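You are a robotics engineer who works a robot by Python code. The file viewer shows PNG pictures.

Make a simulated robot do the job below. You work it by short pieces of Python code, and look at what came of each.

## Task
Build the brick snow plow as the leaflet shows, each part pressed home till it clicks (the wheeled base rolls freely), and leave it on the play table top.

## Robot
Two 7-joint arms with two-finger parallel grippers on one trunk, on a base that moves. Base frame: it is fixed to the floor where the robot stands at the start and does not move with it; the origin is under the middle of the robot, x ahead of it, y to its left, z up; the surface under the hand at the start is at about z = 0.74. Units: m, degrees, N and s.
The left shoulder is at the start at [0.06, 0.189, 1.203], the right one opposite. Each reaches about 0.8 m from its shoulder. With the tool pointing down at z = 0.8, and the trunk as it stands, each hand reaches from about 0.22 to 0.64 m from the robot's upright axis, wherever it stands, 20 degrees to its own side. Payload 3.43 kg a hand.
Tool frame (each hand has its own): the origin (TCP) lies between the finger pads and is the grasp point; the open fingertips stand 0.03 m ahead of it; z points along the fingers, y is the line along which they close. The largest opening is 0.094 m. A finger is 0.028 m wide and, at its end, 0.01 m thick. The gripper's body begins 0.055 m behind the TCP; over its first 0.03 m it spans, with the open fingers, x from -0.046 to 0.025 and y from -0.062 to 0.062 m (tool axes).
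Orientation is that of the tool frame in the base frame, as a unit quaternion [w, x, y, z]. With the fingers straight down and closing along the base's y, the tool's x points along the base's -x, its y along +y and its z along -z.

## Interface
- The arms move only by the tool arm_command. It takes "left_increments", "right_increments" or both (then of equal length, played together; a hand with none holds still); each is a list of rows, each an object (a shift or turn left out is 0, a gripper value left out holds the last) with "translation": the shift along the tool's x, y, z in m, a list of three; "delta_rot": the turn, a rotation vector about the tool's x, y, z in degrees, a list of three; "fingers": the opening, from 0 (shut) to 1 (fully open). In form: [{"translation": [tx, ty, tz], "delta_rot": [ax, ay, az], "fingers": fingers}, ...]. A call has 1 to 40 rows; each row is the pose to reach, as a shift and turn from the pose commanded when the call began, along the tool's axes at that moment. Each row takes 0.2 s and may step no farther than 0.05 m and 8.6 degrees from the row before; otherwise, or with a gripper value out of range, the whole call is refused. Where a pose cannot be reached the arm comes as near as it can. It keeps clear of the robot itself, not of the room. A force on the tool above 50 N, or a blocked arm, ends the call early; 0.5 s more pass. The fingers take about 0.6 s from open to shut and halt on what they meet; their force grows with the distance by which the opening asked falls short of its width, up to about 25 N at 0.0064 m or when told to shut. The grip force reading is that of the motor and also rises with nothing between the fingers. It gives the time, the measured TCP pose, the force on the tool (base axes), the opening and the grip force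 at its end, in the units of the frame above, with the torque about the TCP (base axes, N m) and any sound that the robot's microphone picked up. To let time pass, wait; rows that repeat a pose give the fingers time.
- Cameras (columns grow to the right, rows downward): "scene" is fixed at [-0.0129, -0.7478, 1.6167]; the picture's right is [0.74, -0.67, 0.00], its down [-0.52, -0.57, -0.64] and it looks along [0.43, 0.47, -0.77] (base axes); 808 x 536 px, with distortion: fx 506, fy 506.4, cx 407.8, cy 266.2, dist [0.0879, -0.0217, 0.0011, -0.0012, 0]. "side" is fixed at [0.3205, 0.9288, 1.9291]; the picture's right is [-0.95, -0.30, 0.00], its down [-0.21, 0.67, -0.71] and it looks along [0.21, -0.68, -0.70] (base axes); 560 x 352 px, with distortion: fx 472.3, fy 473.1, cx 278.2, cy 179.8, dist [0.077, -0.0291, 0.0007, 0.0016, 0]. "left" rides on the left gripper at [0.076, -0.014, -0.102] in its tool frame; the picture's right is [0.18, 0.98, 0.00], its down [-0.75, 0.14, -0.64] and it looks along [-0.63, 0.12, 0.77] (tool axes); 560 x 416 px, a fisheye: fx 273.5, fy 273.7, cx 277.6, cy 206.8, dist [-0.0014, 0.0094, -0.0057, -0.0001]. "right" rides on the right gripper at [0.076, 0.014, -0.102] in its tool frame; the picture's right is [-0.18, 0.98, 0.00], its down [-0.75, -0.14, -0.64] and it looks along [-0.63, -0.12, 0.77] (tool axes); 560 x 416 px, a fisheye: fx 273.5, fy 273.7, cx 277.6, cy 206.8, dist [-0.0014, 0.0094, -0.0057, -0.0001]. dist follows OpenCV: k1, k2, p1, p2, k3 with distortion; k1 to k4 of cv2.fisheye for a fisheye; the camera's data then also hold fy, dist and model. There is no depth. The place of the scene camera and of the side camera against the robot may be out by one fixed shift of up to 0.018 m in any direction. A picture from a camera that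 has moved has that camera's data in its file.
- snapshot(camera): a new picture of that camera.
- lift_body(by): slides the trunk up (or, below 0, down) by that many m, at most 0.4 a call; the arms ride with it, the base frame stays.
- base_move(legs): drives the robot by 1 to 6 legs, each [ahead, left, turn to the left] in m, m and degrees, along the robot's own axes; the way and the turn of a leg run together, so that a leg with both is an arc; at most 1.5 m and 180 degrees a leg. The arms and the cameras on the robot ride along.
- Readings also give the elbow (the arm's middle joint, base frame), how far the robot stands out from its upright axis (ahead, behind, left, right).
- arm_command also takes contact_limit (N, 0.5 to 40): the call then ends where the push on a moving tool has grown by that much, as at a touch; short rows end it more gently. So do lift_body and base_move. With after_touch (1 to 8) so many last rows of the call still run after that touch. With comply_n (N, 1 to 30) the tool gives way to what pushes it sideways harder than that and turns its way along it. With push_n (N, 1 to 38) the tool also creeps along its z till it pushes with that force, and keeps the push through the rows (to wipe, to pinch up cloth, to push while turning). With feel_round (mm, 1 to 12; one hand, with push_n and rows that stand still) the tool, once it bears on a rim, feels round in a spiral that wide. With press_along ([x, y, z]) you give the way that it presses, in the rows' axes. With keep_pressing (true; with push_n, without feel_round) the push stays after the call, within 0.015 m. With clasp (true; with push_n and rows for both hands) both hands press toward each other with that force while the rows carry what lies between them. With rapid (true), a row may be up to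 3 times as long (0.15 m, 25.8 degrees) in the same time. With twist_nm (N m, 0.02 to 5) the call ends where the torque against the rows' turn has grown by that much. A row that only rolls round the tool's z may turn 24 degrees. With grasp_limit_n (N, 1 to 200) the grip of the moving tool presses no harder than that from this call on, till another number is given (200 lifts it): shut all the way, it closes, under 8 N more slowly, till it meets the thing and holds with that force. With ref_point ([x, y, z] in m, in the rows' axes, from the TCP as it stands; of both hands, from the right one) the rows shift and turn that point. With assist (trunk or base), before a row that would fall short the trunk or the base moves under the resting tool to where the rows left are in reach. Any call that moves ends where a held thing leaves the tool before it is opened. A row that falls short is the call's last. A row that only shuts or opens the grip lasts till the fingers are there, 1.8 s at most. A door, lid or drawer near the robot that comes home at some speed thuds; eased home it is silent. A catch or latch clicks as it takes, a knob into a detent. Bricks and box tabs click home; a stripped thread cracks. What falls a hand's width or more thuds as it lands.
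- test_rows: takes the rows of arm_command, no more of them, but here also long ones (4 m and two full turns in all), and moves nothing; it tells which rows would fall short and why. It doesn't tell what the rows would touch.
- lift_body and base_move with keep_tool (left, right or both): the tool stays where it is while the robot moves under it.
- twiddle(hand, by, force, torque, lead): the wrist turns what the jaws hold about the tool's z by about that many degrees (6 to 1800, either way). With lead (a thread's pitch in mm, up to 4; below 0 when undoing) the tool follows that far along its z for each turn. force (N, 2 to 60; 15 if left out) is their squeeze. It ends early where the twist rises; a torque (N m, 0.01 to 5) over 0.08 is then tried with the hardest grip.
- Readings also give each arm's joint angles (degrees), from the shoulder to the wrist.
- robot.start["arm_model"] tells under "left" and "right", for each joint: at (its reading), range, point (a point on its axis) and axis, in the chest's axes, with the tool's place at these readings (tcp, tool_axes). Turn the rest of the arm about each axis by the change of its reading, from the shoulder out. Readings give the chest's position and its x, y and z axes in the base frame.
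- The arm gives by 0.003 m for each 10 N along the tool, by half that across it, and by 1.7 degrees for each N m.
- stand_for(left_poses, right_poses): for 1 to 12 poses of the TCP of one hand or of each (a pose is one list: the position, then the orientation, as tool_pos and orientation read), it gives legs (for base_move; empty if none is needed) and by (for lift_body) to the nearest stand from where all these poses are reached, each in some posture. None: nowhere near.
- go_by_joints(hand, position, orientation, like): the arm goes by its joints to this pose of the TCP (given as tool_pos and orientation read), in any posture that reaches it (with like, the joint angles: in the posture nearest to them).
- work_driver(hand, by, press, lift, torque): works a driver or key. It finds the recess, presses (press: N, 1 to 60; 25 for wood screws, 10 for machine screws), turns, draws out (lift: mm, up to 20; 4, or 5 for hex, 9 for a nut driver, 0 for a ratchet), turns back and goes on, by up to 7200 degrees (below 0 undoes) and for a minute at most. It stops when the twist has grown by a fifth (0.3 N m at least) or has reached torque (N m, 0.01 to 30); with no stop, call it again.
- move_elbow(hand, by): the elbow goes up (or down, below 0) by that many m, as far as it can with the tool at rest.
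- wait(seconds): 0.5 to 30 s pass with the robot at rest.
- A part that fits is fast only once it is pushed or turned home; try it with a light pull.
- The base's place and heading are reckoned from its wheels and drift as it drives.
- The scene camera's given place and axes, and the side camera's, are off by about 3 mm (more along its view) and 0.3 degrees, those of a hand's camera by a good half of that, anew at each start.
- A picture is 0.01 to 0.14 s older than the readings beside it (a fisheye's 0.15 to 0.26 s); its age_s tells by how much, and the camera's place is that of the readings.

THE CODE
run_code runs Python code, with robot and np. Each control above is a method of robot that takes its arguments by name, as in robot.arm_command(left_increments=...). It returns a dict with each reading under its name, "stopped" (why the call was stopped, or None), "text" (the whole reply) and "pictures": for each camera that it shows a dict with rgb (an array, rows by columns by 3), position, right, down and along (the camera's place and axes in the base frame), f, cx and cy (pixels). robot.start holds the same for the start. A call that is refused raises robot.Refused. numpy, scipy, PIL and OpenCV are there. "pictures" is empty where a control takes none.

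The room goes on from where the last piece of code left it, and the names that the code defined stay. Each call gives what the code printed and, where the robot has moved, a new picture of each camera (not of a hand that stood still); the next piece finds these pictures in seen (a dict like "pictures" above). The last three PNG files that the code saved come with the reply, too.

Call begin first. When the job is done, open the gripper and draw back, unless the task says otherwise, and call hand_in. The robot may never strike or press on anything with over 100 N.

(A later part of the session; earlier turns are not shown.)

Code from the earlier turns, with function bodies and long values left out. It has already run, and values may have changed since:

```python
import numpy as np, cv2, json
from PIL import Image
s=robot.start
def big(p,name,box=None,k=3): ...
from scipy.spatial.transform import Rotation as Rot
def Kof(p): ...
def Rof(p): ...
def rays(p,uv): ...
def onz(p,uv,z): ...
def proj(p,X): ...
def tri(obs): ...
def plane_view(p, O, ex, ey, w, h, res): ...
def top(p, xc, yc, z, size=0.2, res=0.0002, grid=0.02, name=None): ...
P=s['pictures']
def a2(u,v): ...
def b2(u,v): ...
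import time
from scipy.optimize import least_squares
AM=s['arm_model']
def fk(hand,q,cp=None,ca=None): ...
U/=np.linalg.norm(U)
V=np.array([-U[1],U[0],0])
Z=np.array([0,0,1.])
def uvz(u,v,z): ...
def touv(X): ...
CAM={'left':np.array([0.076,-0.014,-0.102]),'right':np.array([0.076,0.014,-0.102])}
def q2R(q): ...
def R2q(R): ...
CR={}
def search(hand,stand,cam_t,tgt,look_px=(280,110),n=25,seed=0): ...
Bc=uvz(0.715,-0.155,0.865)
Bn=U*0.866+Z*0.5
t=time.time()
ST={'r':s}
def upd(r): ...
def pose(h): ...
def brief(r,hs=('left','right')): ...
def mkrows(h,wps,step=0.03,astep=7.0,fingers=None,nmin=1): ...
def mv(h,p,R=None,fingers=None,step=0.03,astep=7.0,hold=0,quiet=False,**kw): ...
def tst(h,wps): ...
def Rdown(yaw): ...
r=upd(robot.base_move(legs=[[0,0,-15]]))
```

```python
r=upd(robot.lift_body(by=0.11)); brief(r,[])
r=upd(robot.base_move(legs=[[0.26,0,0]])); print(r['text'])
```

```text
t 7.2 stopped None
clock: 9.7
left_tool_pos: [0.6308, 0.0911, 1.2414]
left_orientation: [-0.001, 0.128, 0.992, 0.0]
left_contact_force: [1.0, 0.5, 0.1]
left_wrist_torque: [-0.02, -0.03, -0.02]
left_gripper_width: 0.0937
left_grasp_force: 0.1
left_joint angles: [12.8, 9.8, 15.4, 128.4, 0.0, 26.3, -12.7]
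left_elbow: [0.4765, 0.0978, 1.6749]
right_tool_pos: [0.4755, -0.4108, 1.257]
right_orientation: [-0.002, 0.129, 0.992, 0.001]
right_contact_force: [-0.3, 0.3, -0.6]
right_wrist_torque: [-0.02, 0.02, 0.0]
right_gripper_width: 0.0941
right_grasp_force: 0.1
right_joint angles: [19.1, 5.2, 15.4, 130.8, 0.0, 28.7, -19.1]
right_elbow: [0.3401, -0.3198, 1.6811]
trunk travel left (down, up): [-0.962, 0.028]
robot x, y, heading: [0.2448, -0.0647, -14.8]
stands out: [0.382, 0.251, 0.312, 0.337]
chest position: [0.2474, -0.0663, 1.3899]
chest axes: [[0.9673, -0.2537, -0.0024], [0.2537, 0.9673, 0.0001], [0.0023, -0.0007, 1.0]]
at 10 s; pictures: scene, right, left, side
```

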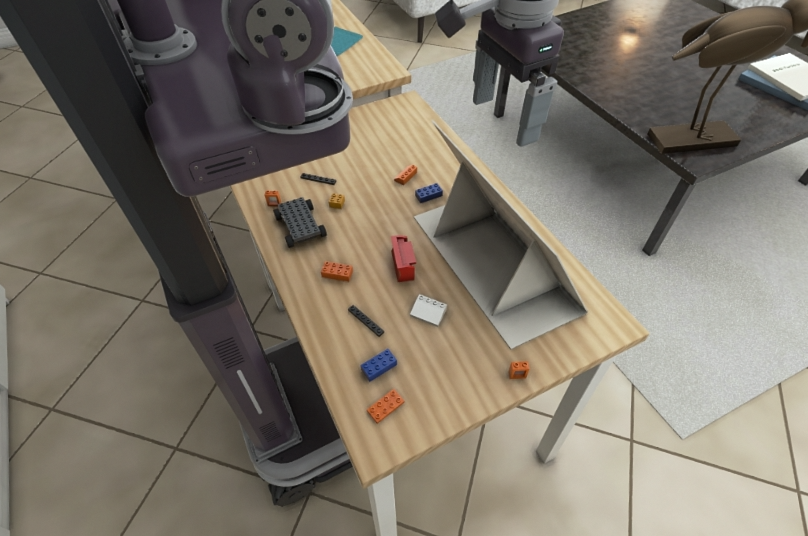

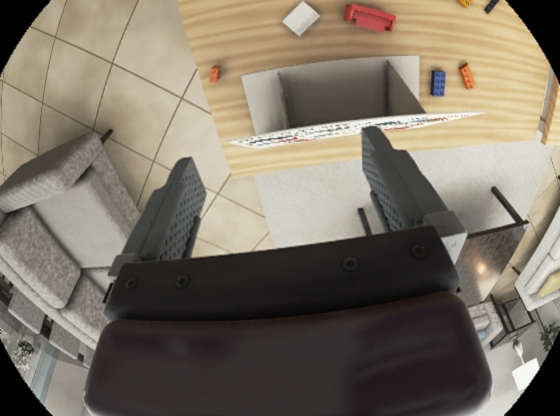

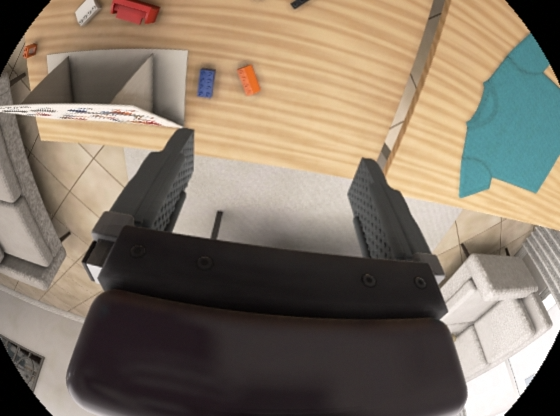

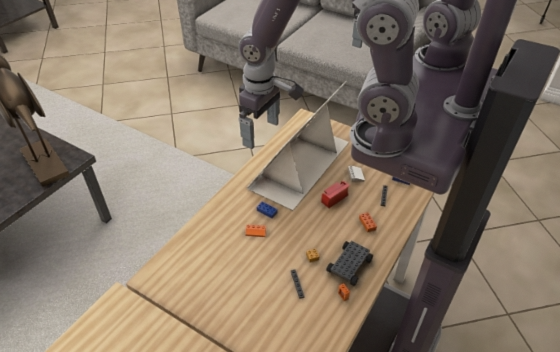

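```python
def chest(): r=ST['r']; return np.array(r['chest position']),np.array(r['chest axes'])
def goq(h,q):
    pts,R=fk(h,q,*chest())
    print('tcp',touv(pts[-1]),'cam',touv(pts[-1]+R@CAM[h]),'z',touv(R[:,2]))
    r=upd(robot.go_by_joints(hand=h,position=[float(x) for x in pts[-1]],orientation=R2q(R),like=[float(x) for x in q])); brief(r,[h]); print(r[h+'_joint angles'],r['chest position']); return r
r=goq('right',[5,96,-10,22,-158,-106,-36])
```

```text
tcp [ 0.7959 -0.154   1.1428] cam [ 0.9125 -0.1623  1.1947] z [-0.5067  0.4029 -0.7622]
t 13.0 stopped None
  right [0.7313, -0.3544, 1.1412] [-0.303, 0.93, 0.13, -0.163] F [-0.9, -0.4, 0.8] T [-0.04, -0.03, -0.01] w 0.0941 g 0.1
[4.9, 94.8, -11.3, 26.7, -158.1, -103.7, -37.0] [0.247, -0.0659, 1.3899]
at 13 s; pictures: scene, right, side
```

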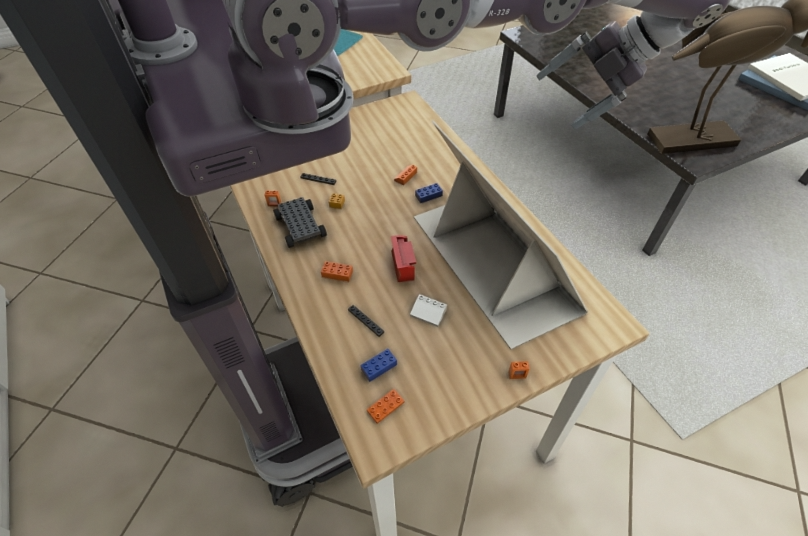

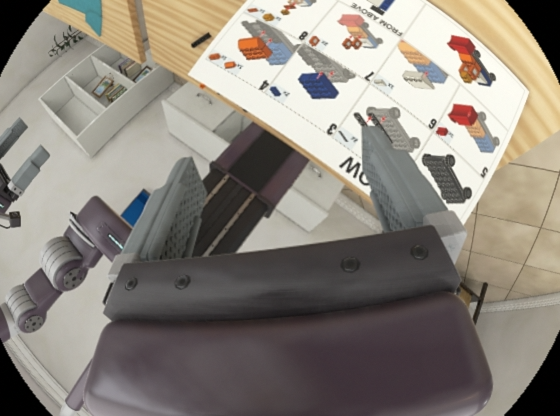

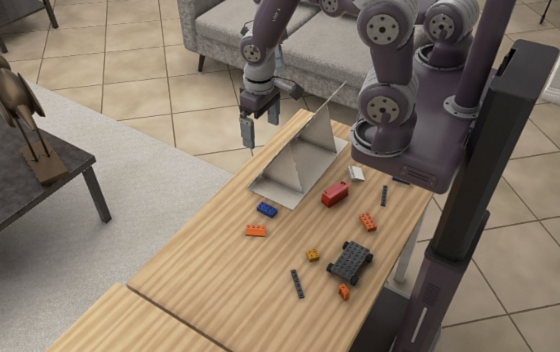

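```python
LV=[]
BO=uvz(0.64,-0.3585,0.994); Bex=V.copy(); Bey=uvz(0.5,0,-0.866)
def leaf(p,name,x0=-0.01,y0=-0.01,w=0.435,h=0.32,res=0.0003):
    im=plane_view(p,BO+x0*Bex+y0*Bey,Bex,Bey,w,h,res); Image.fromarray(im).save(name); return im
r=upd(robot.lift_body(by=-0.16)); brief(r,['right'])
robot.wait(seconds=0.5)
p=robot.snapshot(camera='right')['pictures']['right']; LV.append(p)
leaf(p,'a.png')
```

```text
t 15.4 stopped None
  right [0.7301, -0.3548, 0.9819] [-0.303, 0.93, 0.131, -0.164] F [-0.1, 0.0, 0.2] T [-0.02, -0.02, -0.02] w 0.0941 g 0.0
at 16 s; pictures: scene, right, left, side, a.png
```

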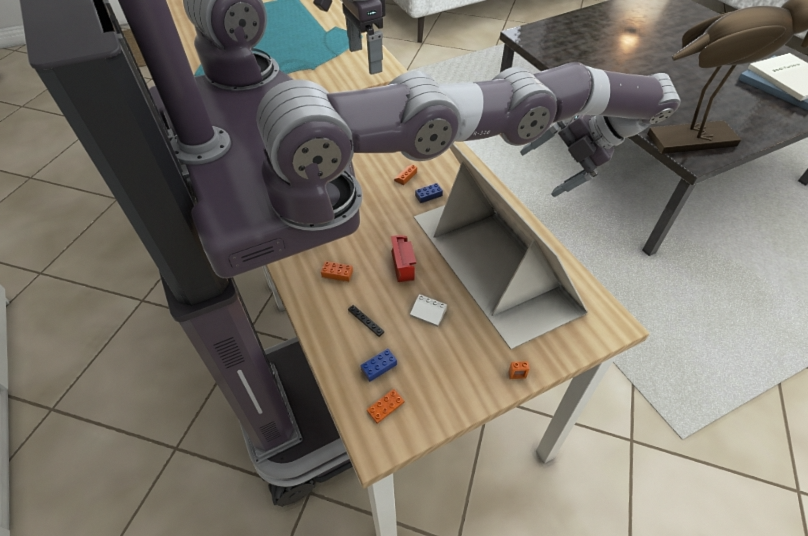

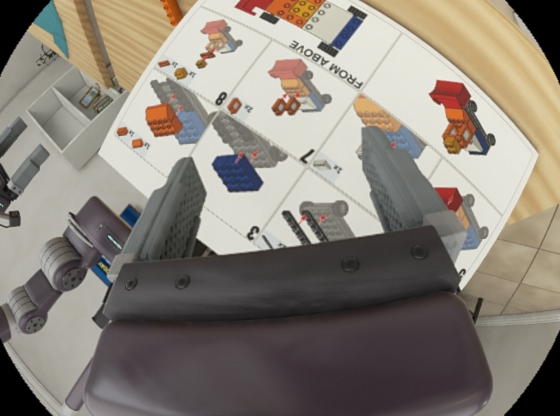

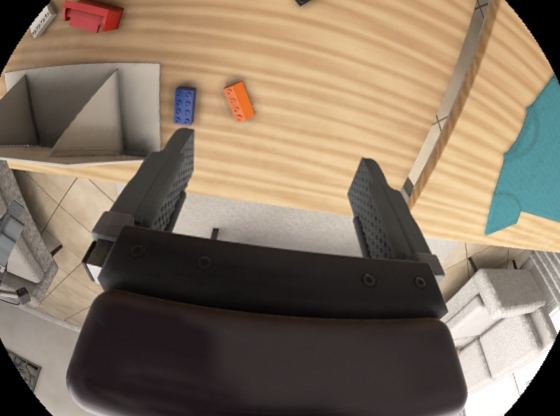

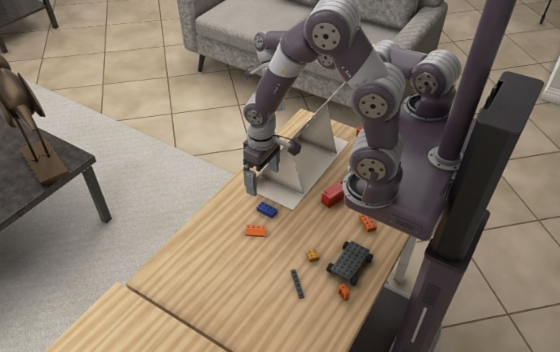

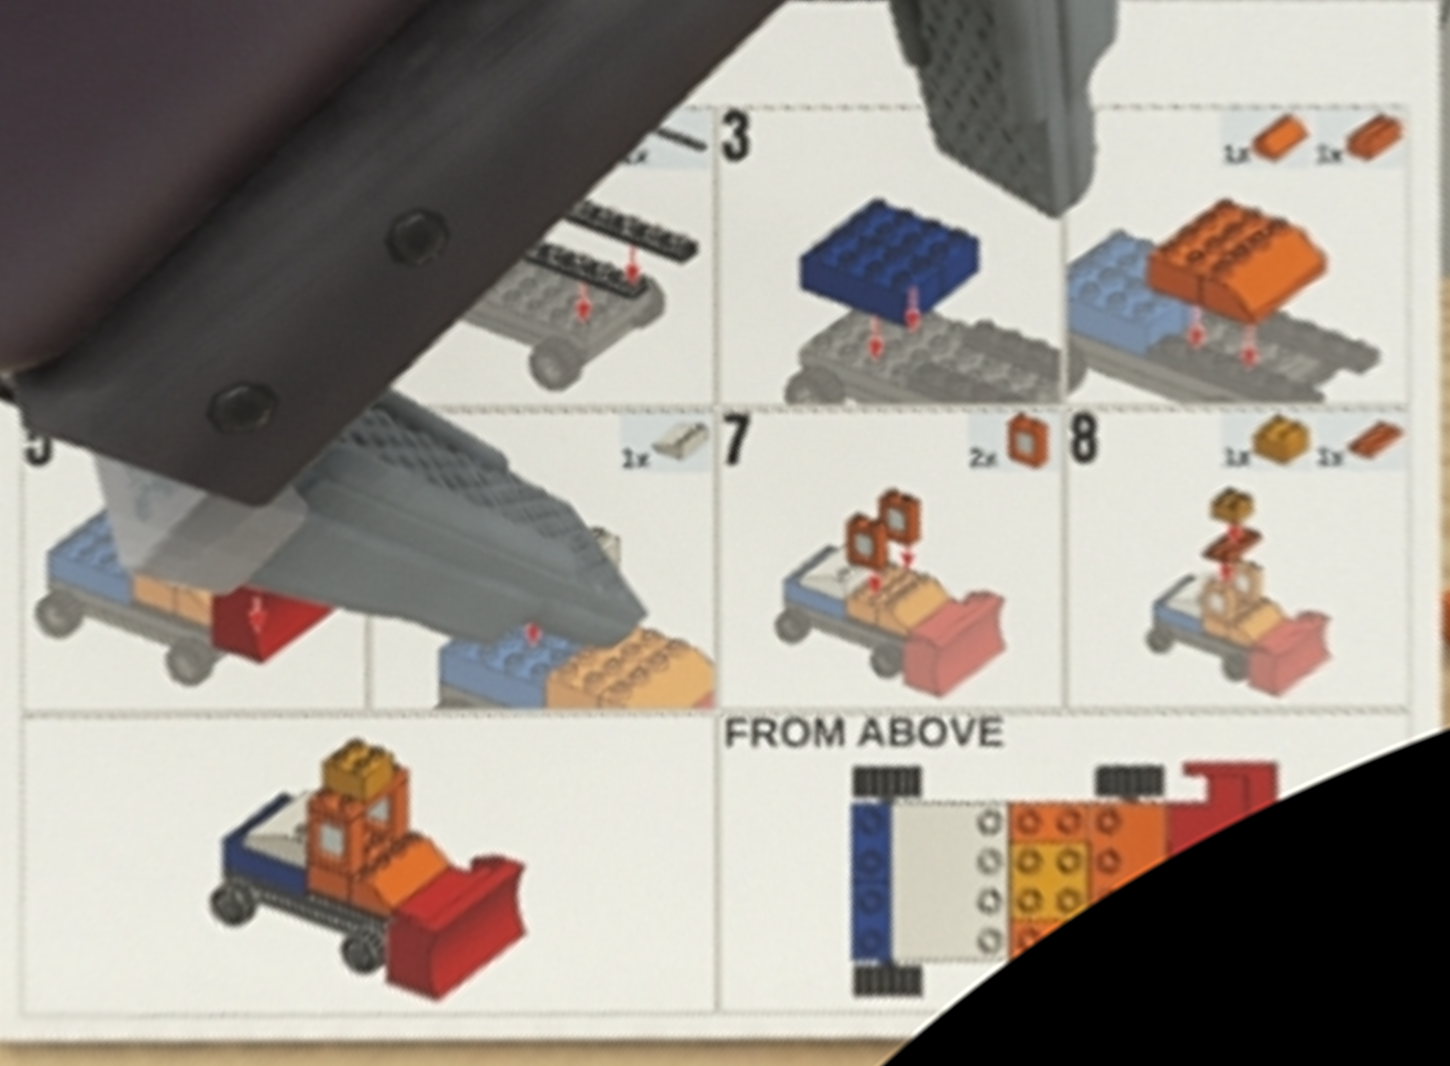

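```python
TOOLPTS=np.array([[x,y,z] for x in(-0.014,0.014) for y in(-0.06,0.06) for z in(0.03,)]+[[x,y,z] for x in(-0.05,0.03) for y in(-0.065,0.065) for z in(-0.055,-0.12)]+[[0.1,0,-0.1]])
def planview(hand,xy,dist=0.19,px=(280,90),dz=0,q0=None,clear=0.04):
    cp,ca=chest(); cp=cp+Z*dz
    tgt=BO+xy[0]*Bex+xy[1]*Bey; cam_t=tgt+dist*Bn
    dt=CR[hand].T@(Rof(P[hand])@rays(P[hand],px)[0])
    lo,hi=np.array(AM[hand]['range']).T
    q0=np.array(ST['r'][hand+'_joint angles']) if q0 is None else q0
    def f(q):
        pts,R=fk(hand,q,cp,ca); c=pts[-1]+R@CAM[hand]; d=tgt-c; L=np.linalg.norm(d); d/=L
        tp=pts[-1]+TOOLPTS@R.T
        cl=np.minimum(0,(tp-BO)@Bn-clear)*100; cl2=np.minimum(0,tp[:,2]-0.80)*100
        # forearm over the board's top edge
        seg=np.concatenate([pts[i]+np.linspace(0,1,8)[:,None]*(pts[i+1]-pts[i]) for i in range(1,6)]); t=touv(seg)
        cl3=np.minimum(0,np.hypot(t[:,0]-0.64,t[:,2]-0.995).min()-0.11)*100
        return np.r_[(c-cam_t)*3,(L-dist)*15,(R@dt-d)*3,cl,cl2,cl3,(q-q0)*0.0008]
    r=least_squares(f,np.clip(q0,lo+6,hi-6),bounds=(lo+5,hi-5),max_nfev=100)
    pts,R=fk(hand,r.x,cp,ca); c=pts[-1]+R@CAM[hand]
    cam=dict(P[hand]); A=CR[hand]@R.T; cam.update(position=c,right=A[0],down=A[1],along=A[2])
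    print(xy,dz,round(r.cost,3),r.x.round(0),'L',round(np.linalg.norm(c-tgt),3),'inc',round(np.degrees(np.arccos((c-tgt)@Bn/np.linalg.norm(c-tgt)))),'px',proj(cam,tgt)[0].round(0),'clear',((pts[-1]+TOOLPTS@R.T-BO)@Bn).min().round(3))
    return r.x,pts[-1],R
for dz in (0,-0.06):
  for xy in [(0.1,0.067),(0.31,0.067),(0.1,0.158),(0.31,0.158),(0.1,0.25),(0.31,0.25)]:
    planview('right',xy,dz=dz)
```

```text
(0.1, 0.067) 0 0.136 [  27.   91.  -11.   41. -159. -110.  -75.] L 0.213 inc 22 px [288. 116.] clear 0.04
(0.31, 0.067) 0 0.002 [  -4.   91.   -9.   40. -159. -110.  -58.] L 0.193 inc 3 px [281.  91.] clear 0.04
(0.1, 0.158) 0 0.143 [  24.  107.  -12.   13. -159. -110.  -57.] L 0.215 inc 23 px [292. 113.] clear 0.04
(0.31, 0.158) 0 0.019 [  -5.  107.  -12.   14. -159. -109.  -28.] L 0.2 inc 10 px [284.  92.] clear 0.04
(0.1, 0.25) 0 0.224 [  21.  108.  -12.   20. -159.  -89.  -48.] L 0.22 inc 29 px [296. 119.] clear 0.039
(0.31, 0.25) 0 0.102 [  -4.  108.  -12.   20. -159.  -88.  -22.] L 0.214 inc 22 px [288. 100.] clear 0.04
(0.1, 0.067) -0.06 0.137 [  27.   80.  -11.   51. -159. -110.  -74.] L 0.214 inc 22 px [288. 116.] clear 0.04
(0.31, 0.067) -0.06 0.003 [  -4.   80.  -10.   50. -159. -110.  -56.] L 0.194 inc 3 px [281.  91.] clear 0.04
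(0.1, 0.158) -0.06 0.133 [  24.   96.  -12.   27. -159. -110.  -61.] L 0.214 inc 22 px [290. 113.] clear 0.04
(0.31, 0.158) -0.06 0.012 [  -4.   96.  -12.   27. -159. -110.  -33.] L 0.198 inc 7 px [283.  92.] clear 0.04
(0.1, 0.25) -0.06 0.197 [  22.  102.  -12.   22. -159.  -96.  -49.] L 0.219 inc 27 px [295. 117.] clear 0.039
(0.31, 0.25) -0.06 0.075 [  -4.  102.  -12.   21. -159.  -96.  -22.] L 0.211 inc 19 px [287.  97.] clear 0.04
at 16 s; pictures: none, as the robot has not moved
```

```python
def snap(c,w=0.5):
    if w: upd(robot.wait(seconds=w))
    return robot.snapshot(camera=c)['pictures'][c]
def jpath(h,q1,n=4):
    q0=np.array(ST['r'][h+'_joint angles']); w=[]; cl=[]
    for i in range(1,n+1):
        pts,R=fk(h,q0+(q1-q0)*i/n,*chest()); w.append((pts[-1],R)); cl.append(((pts[-1]+TOOLPTS@R.T-BO)@Bn).min())
    assert min(cl)>0.03,cl
    r=upd(robot.arm_command(**{h+'_increments':mkrows(h,w,0.025,5)})); brief(r,[h]); return r
for nm,xy in zip('abc',[(0.31,0.067),(0.31,0.158),(0.31,0.25)]):
    q,_,_=planview('right',xy,clear=0.045)
    jpath('right',q)
    p=snap('right'); LV.append(p)
    leaf(p,nm+'.png',xy[0]-0.12,xy[1]-0.07,0.24,0.14,0.00018)
```

```text
(0.31, 0.067) 0 0.01 [  -4.   91.  -11.   40. -159. -110.  -55.] L 0.198 inc 3 px [282.  92.] clear 0.045
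t 18.8 stopped None
  right [0.6768, -0.2725, 0.9984] [-0.382, 0.83, 0.317, -0.255] F [0.1, -0.4, -0.3] T [0.0, 0.02, 0.01] w 0.0941 g 0.0
  > right joints allow a turn about the tool's z of: [220.0, -120.0]
(0.31, 0.158) 0 0.037 [  -5.  106.  -12.   15. -159. -109.  -27.] L 0.206 inc 10 px [285.  92.] clear 0.045
t 21.3 stopped None
  right [0.7159, -0.2752, 0.9411] [-0.274, 0.92, 0.142, -0.243] F [-0.2, 0.3, 0.0] T [-0.01, 0.0, 0.0] w 0.0941 g 0.1
  > right joints allow a turn about the tool's z of: [200.0, -140.0]
(0.31, 0.25) 0 0.139 [  -4.  108.  -12.   20. -159.  -88.  -21.] L 0.219 inc 22 px [289. 102.] clear 0.045
t 23.1 stopped None
  right [0.75, -0.2818, 0.8748] [-0.223, 0.964, 0.047, -0.139] F [0.0, -0.7, -0.6] T [0.01, 0.03, -0.02] w 0.0941 g 0.0
  > right joints allow a turn about the tool's z of: [190.0, -150.0]
at 24 s; pictures: scene, right, side, a.png, b.png, c.png
```

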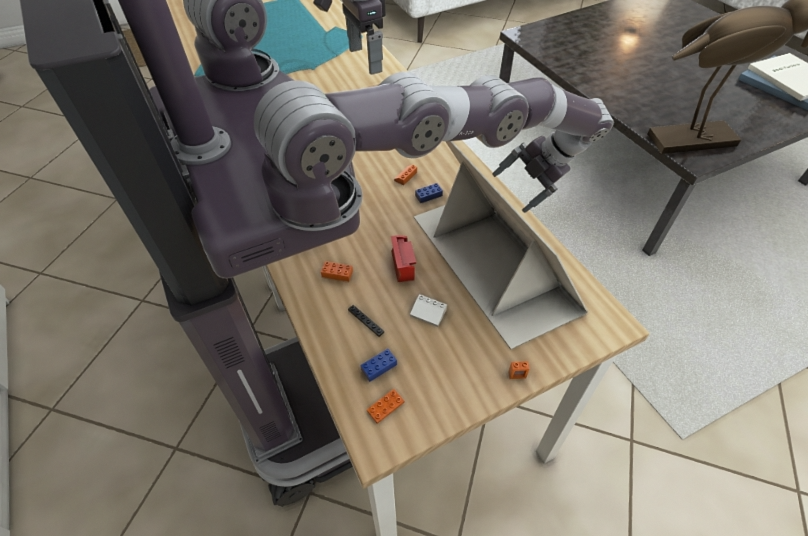

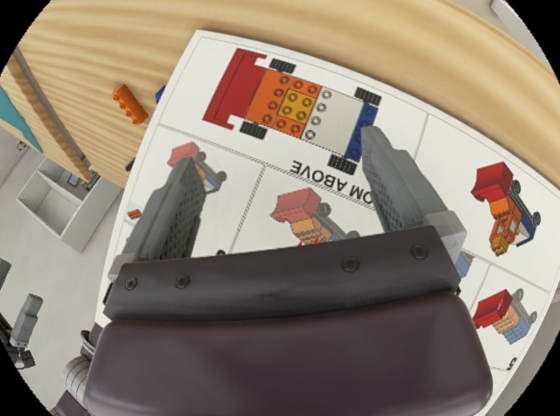

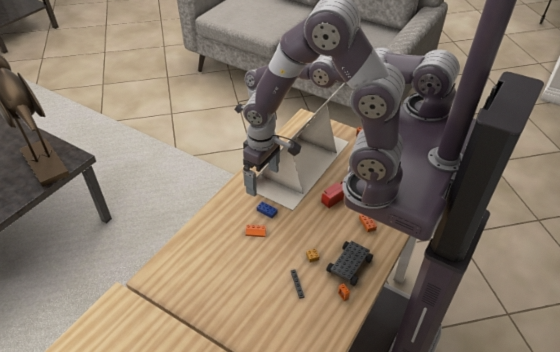

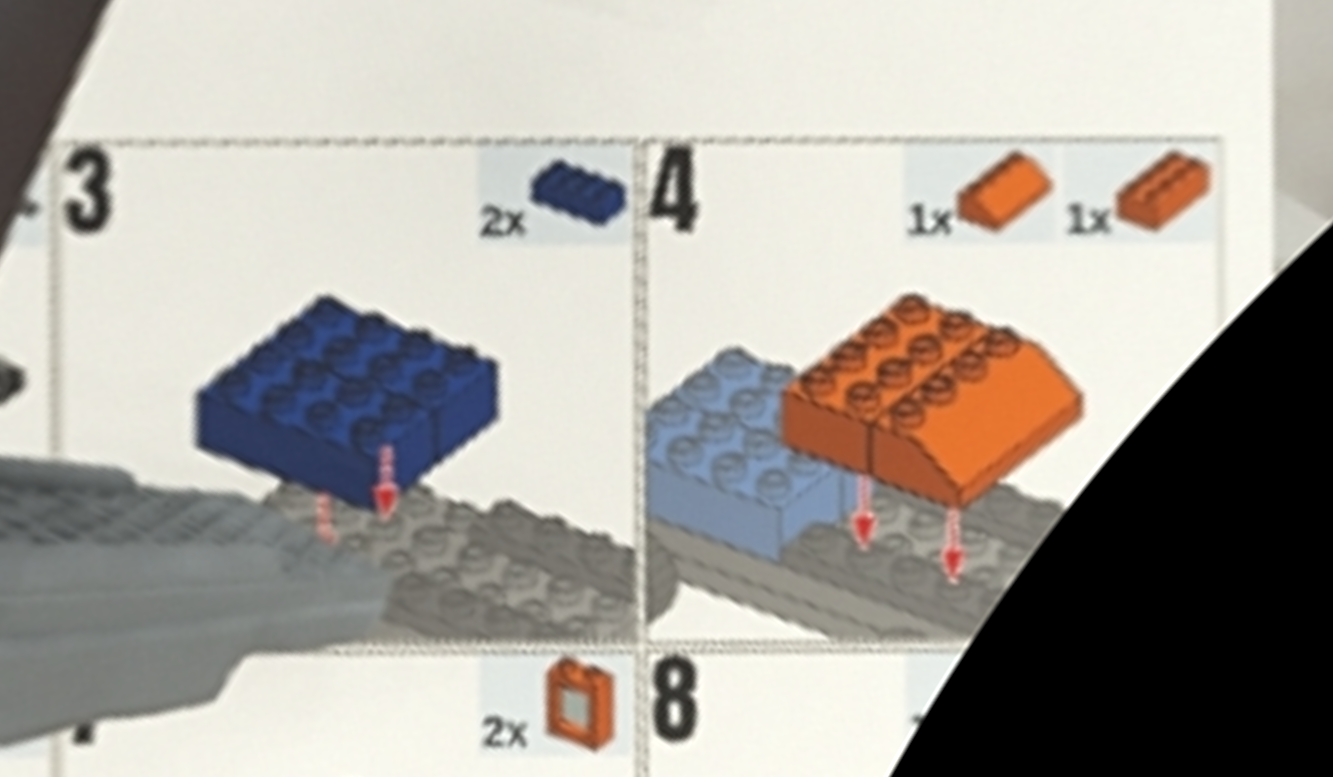

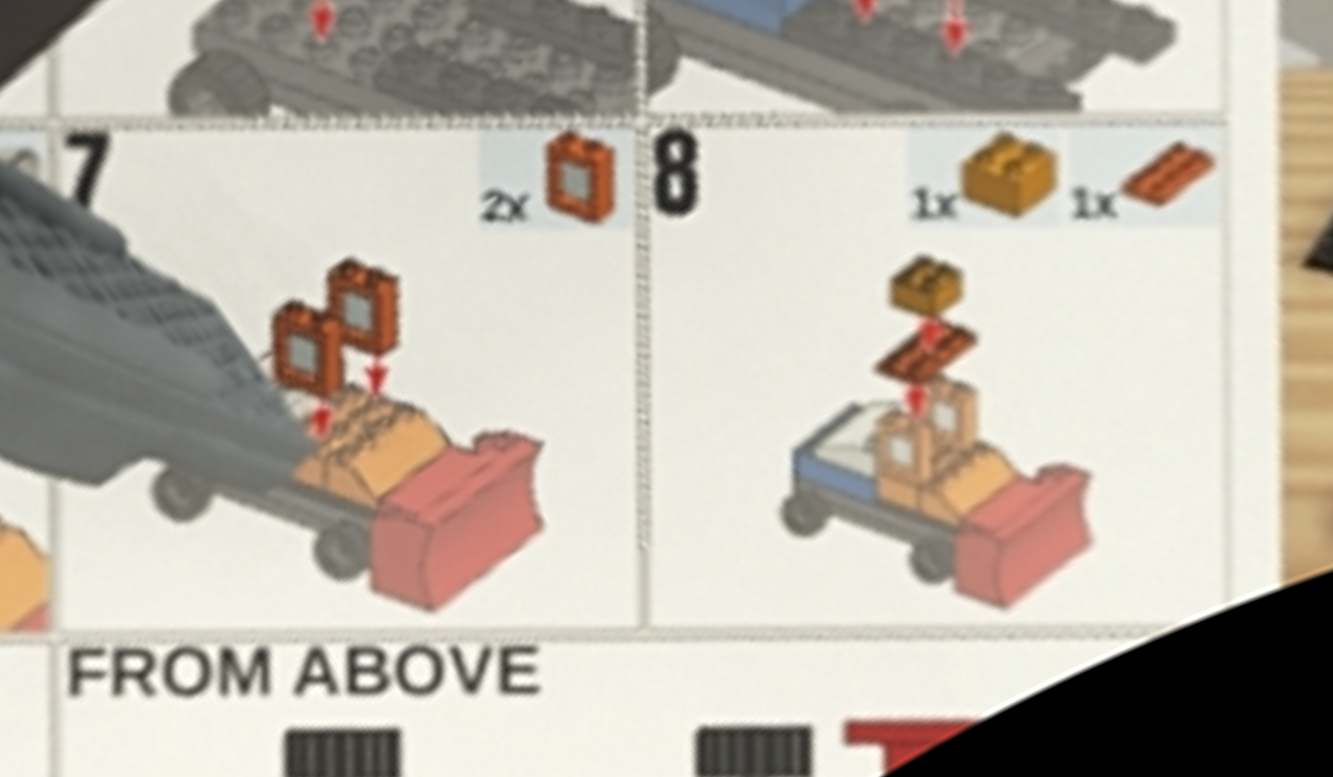

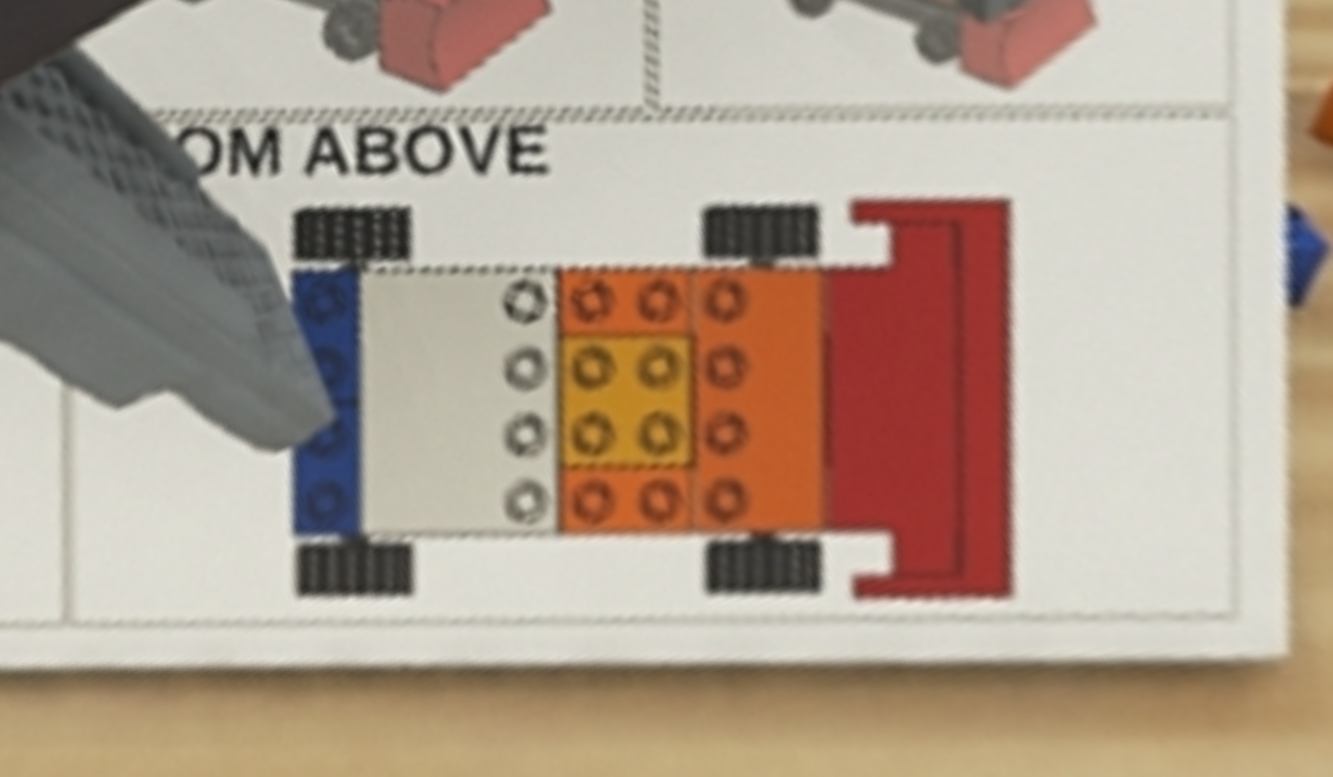

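```python
for nm,xy in zip('abc',[(0.11,0.25),(0.1,0.158),(0.1,0.06)]):
    q,_,_=planview('right',xy,clear=0.045)
    jpath('right',q)
    p=snap('right'); LV.append(p)
    leaf(p,nm+'.png',xy[0]-0.11,xy[1]-0.07,0.24,0.14,0.00018)
```

```text
(0.11, 0.25) 0 0.262 [  20.  108.  -12.   20. -159.  -89.  -47.] L 0.224 inc 28 px [297. 121.] clear 0.044
t 26.5 stopped None
  right [0.6938, -0.4798, 0.8736] [-0.273, 0.959, 0.057, -0.048] F [-0.9, 0.8, -0.1] T [-0.01, -0.03, -0.02] w 0.0941 g 0.0
  > right joints allow a turn about the tool's z of: [220.0, -120.0]
(0.1, 0.158) 0 0.178 [  23.  106.  -12.   14. -159. -110.  -57.] L 0.219 inc 23 px [293. 116.] clear 0.045
t 28.3 stopped None
  right [0.6563, -0.4907, 0.9398] [-0.356, 0.919, 0.151, -0.081] F [-0.2, 1.8, -0.4] T [0.05, -0.01, -0.02] w 0.0941 g 0.2
  > right joints allow a turn about the tool's z of: [230.0, -110.0]
(0.1, 0.06) 0 0.169 [  27.   89.  -12.   43. -159. -110.  -75.] L 0.218 inc 21 px [288. 118.] clear 0.045
t 30.5 stopped None
  right [0.6137, -0.4896, 1.0071] [-0.451, 0.857, 0.243, -0.065] F [0.8, -0.8, -0.4] T [0.01, -0.01, -0.03] w 0.0941 g 0.0
  > right joints allow a turn about the tool's z of: [240.0, -90.0]
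at 31 s; pictures: scene, right, side, a.png, b.png, c.png
```

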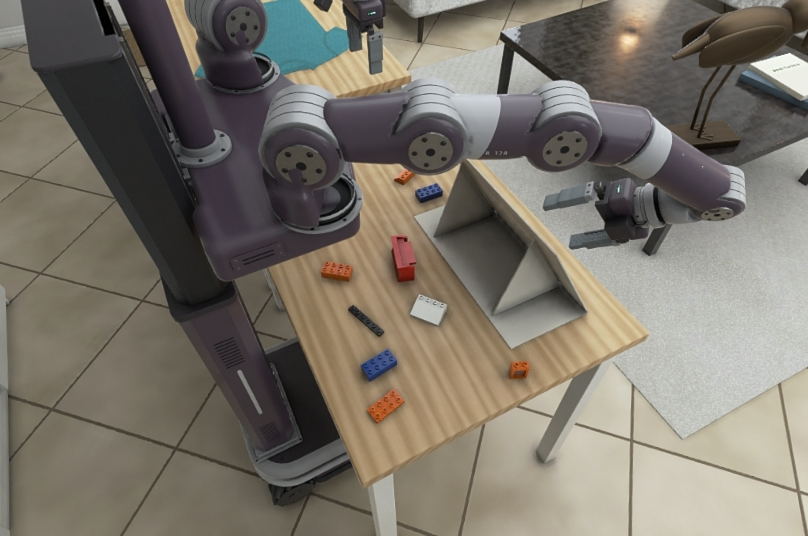

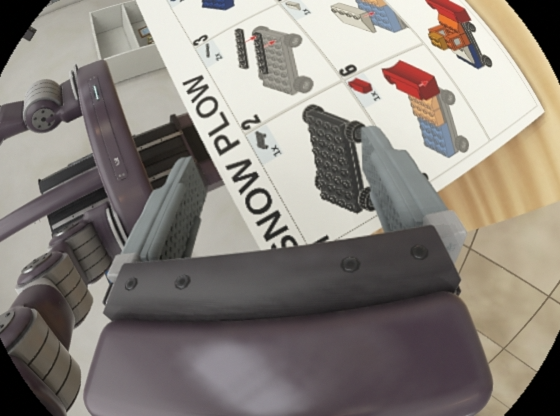

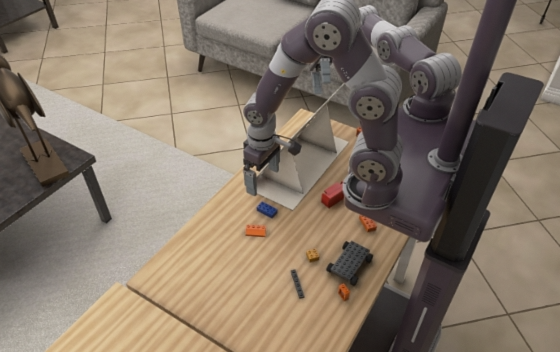

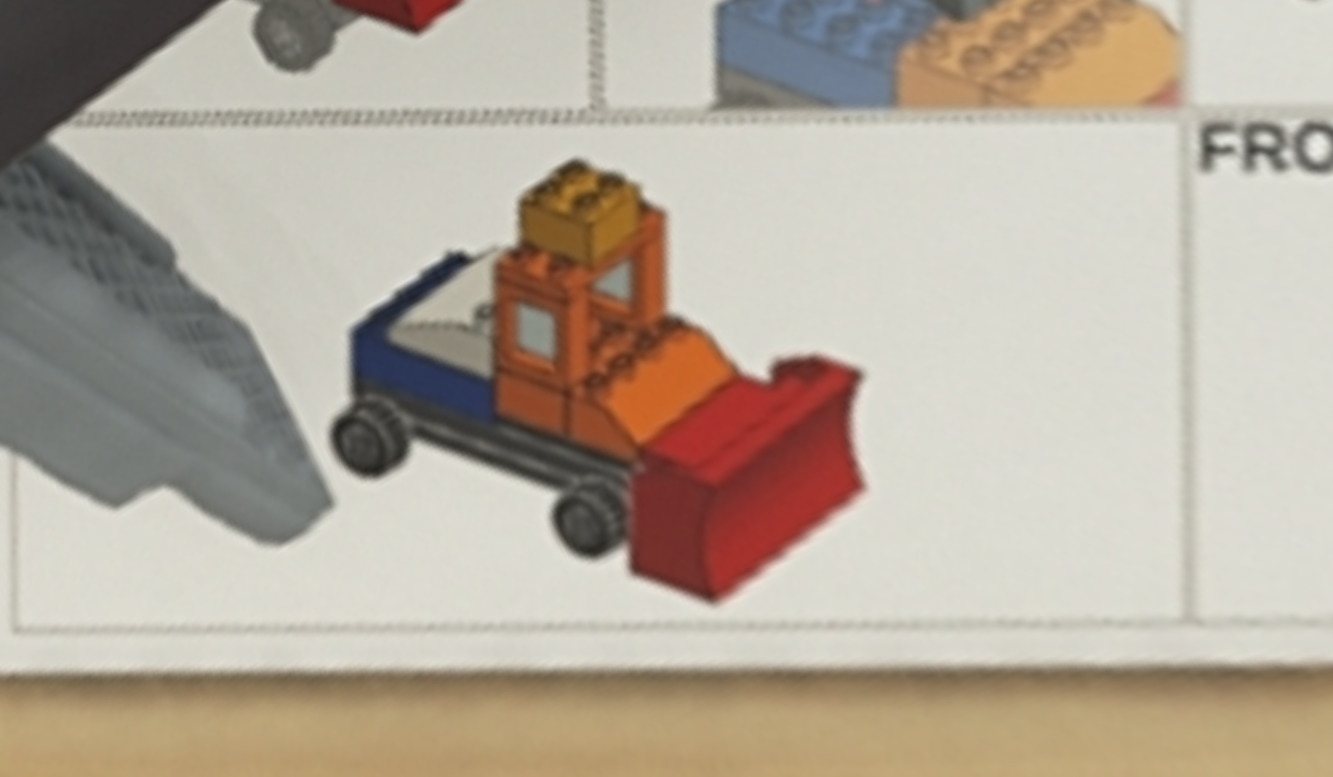

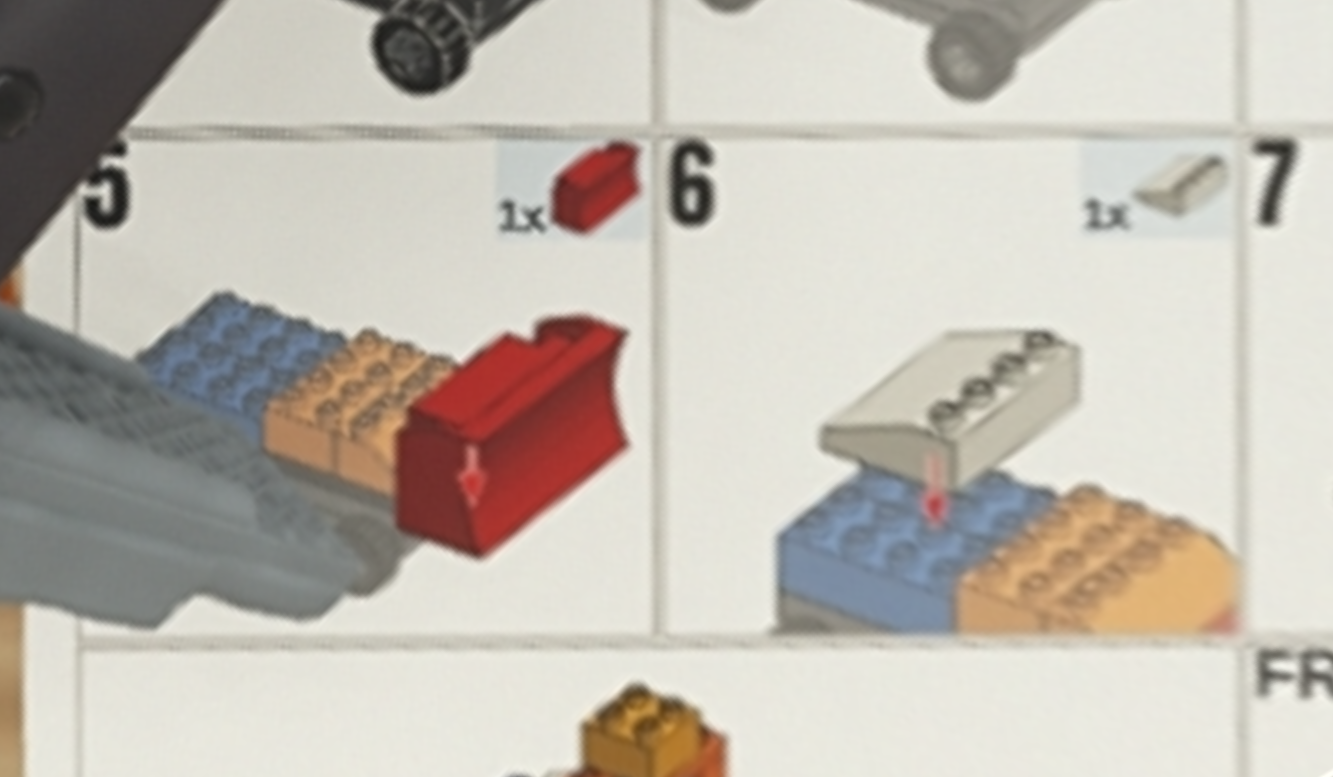

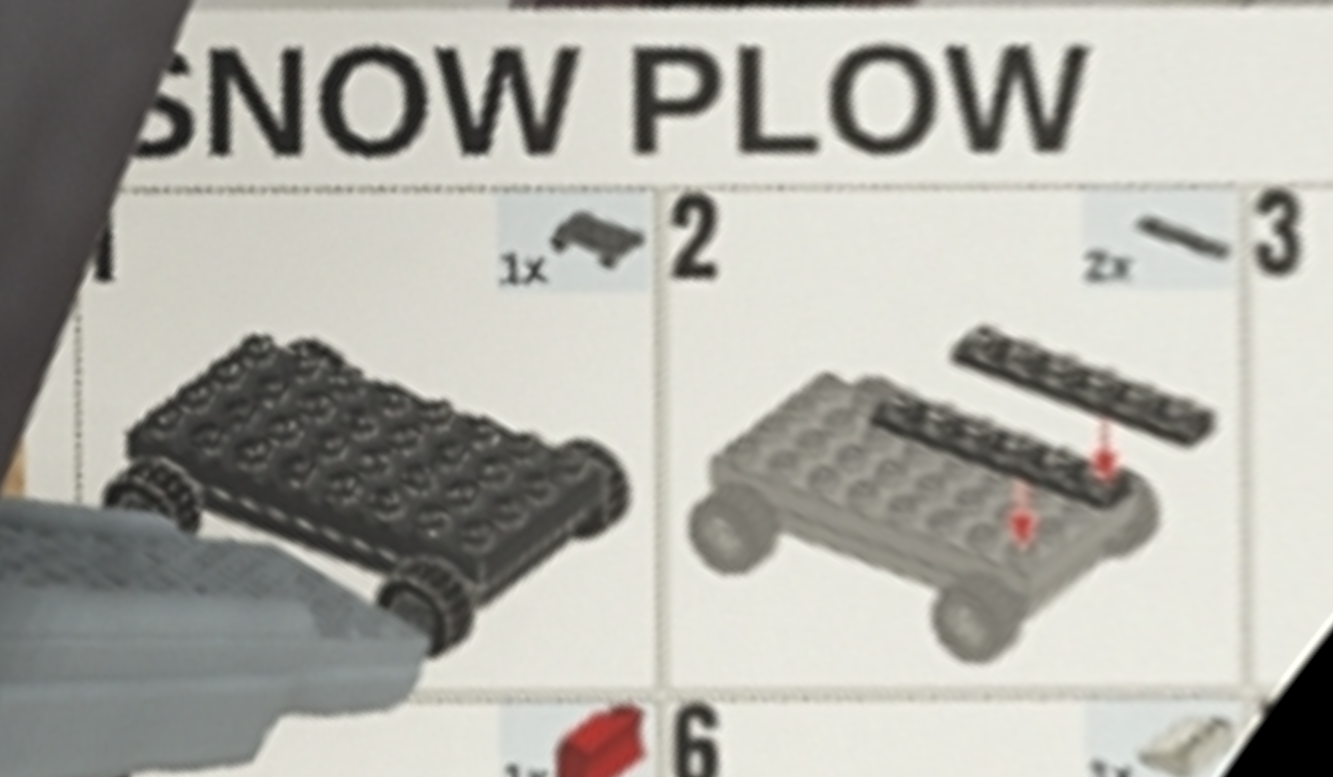

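```python
r=upd(robot.lift_body(by=0.16)); brief(r,['right'])
r=goq('right',[19,8,15,128,0,29,-19])
r=upd(robot.base_move(legs=[[-0.22,-0.04,0]])); print(r['text'])
```

```text
t 33.6 stopped None
  right [0.6135, -0.4902, 1.166] [-0.452, 0.856, 0.244, -0.067] F [-0.1, 0.4, -0.2] T [0.03, -0.04, 0.0] w 0.0941 g 0.1
tcp [ 0.5786 -0.2788  1.2513] cam [ 0.5026 -0.2651  1.3534] z [-0.0008 -0.     -1.    ]
t 37.5 stopped None
  right [0.4863, -0.4177, 1.2511] [0.0, 0.128, 0.992, -0.003] F [0.2, 0.8, -0.2] T [-0.03, -0.02, 0.0] w 0.0941 g 0.0
[18.7, 9.3, 12.9, 129.2, -0.6, 28.5, -18.2] [0.2451, -0.0663, 1.3864]
clock: 39.4
left_tool_pos: [0.4108, 0.1091, 1.2406]
left_orientation: [-0.003, 0.131, 0.991, 0.0]
left_contact_force: [0.1, -0.6, 0.6]
left_wrist_torque: [0.01, 0.03, -0.02]
left_gripper_width: 0.0937
left_grasp_force: 0.1
left_joint angles: [12.7, 10.0, 14.3, 128.9, 0.0, 26.8, -12.7]
left_elbow: [0.2525, 0.1165, 1.6734]
right_tool_pos: [0.2679, -0.401, 1.2509]
right_orientation: [-0.002, 0.13, 0.991, 0.001]
right_contact_force: [0.3, 0.1, 0.2]
right_wrist_torque: [0.01, 0.02, 0.01]
right_gripper_width: 0.0941
right_grasp_force: 0.1
right_joint angles: [19.2, 9.3, 12.9, 129.1, 0.3, 28.6, -19.4]
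right_elbow: [0.1257, -0.3112, 1.6767]
trunk travel left (down, up): [-0.959, 0.031]
robot x, y, heading: [0.0256, -0.0418, -15.0]
stands out: [0.386, 0.263, 0.312, 0.342]
chest position: [0.0286, -0.0471, 1.3866]
chest axes: [[0.9661, -0.2583, -0.0045], [0.2583, 0.9661, -0.0003], [0.0044, -0.0009, 1.0]]
at 39 s; pictures: scene, right, left, side
```

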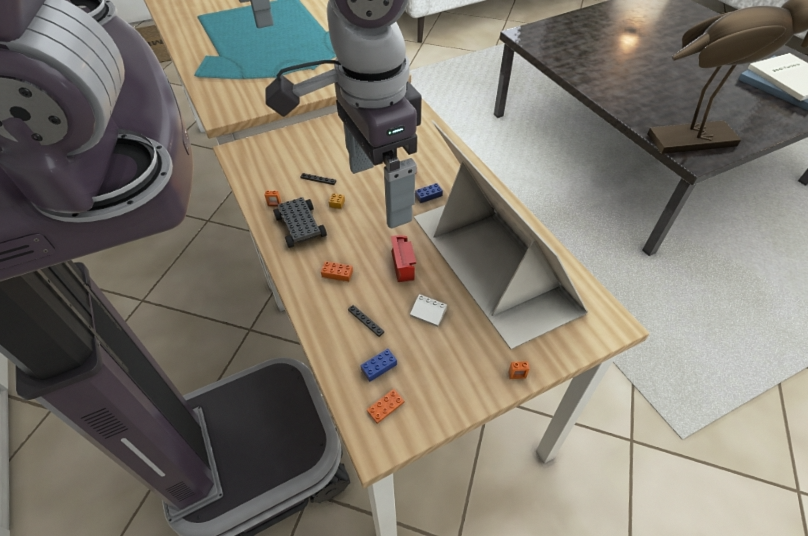

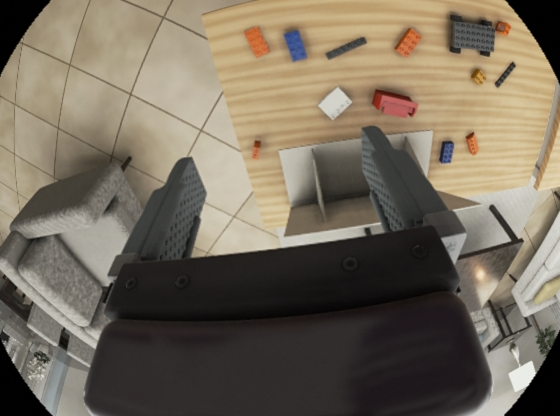

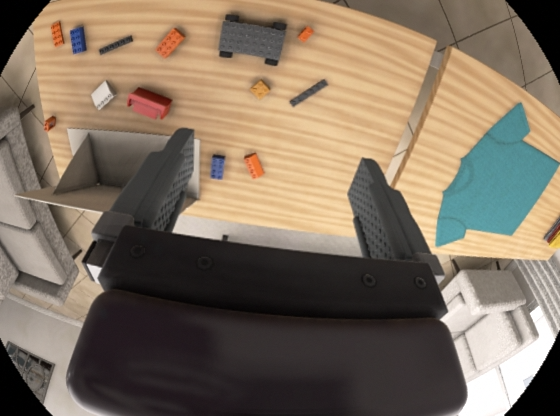

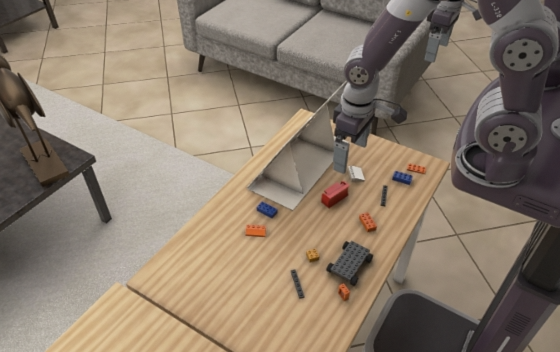

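```python
r=upd(robot.lift_body(by=-0.2)); brief(r,[])
def look(h,w=0.5):
    r=upd(robot.wait(seconds=w)); rr=robot.snapshot(camera=h); p=dict(rr['pictures'][h])
    p['tp'],p['tR']=pose(h); p['hand']=h; p['w']=r[h+'_gripper_width']
    return p
mv('left',[0.385,0.06,0.86],Rdown(-15))
p=look('left'); CAL={'left':[p],'right':[]}
print(p['tR'].T@(p['position']-p['tp']),Rof(p)@p['tR'])
big(p,'a.png',(100,0,460,240),4)
top(p,0.38,0.07,0.77,(0.2,0.28),0.0002,0.02,'b.png');
```

```text
t 42.4 stopped None
t 44.4 stopped None
  left [0.3853, 0.0592, 0.8583] [0.0, 0.13, 0.991, 0.001] F [-0.5, 0.2, 1.2] T [0.03, -0.01, -0.02] w 0.0937 g 0.1
  > left joints allow a turn about the tool's z of: [330.0, -170.0]
[ 0.0765 -0.0153 -0.1029] [[ 0.1833  0.9831  0.0019]
 [-0.7544  0.1418 -0.6409]
 [-0.6303  0.1161  0.7676]]
at 45 s; pictures: scene, right, left, side, a.png, b.png
```

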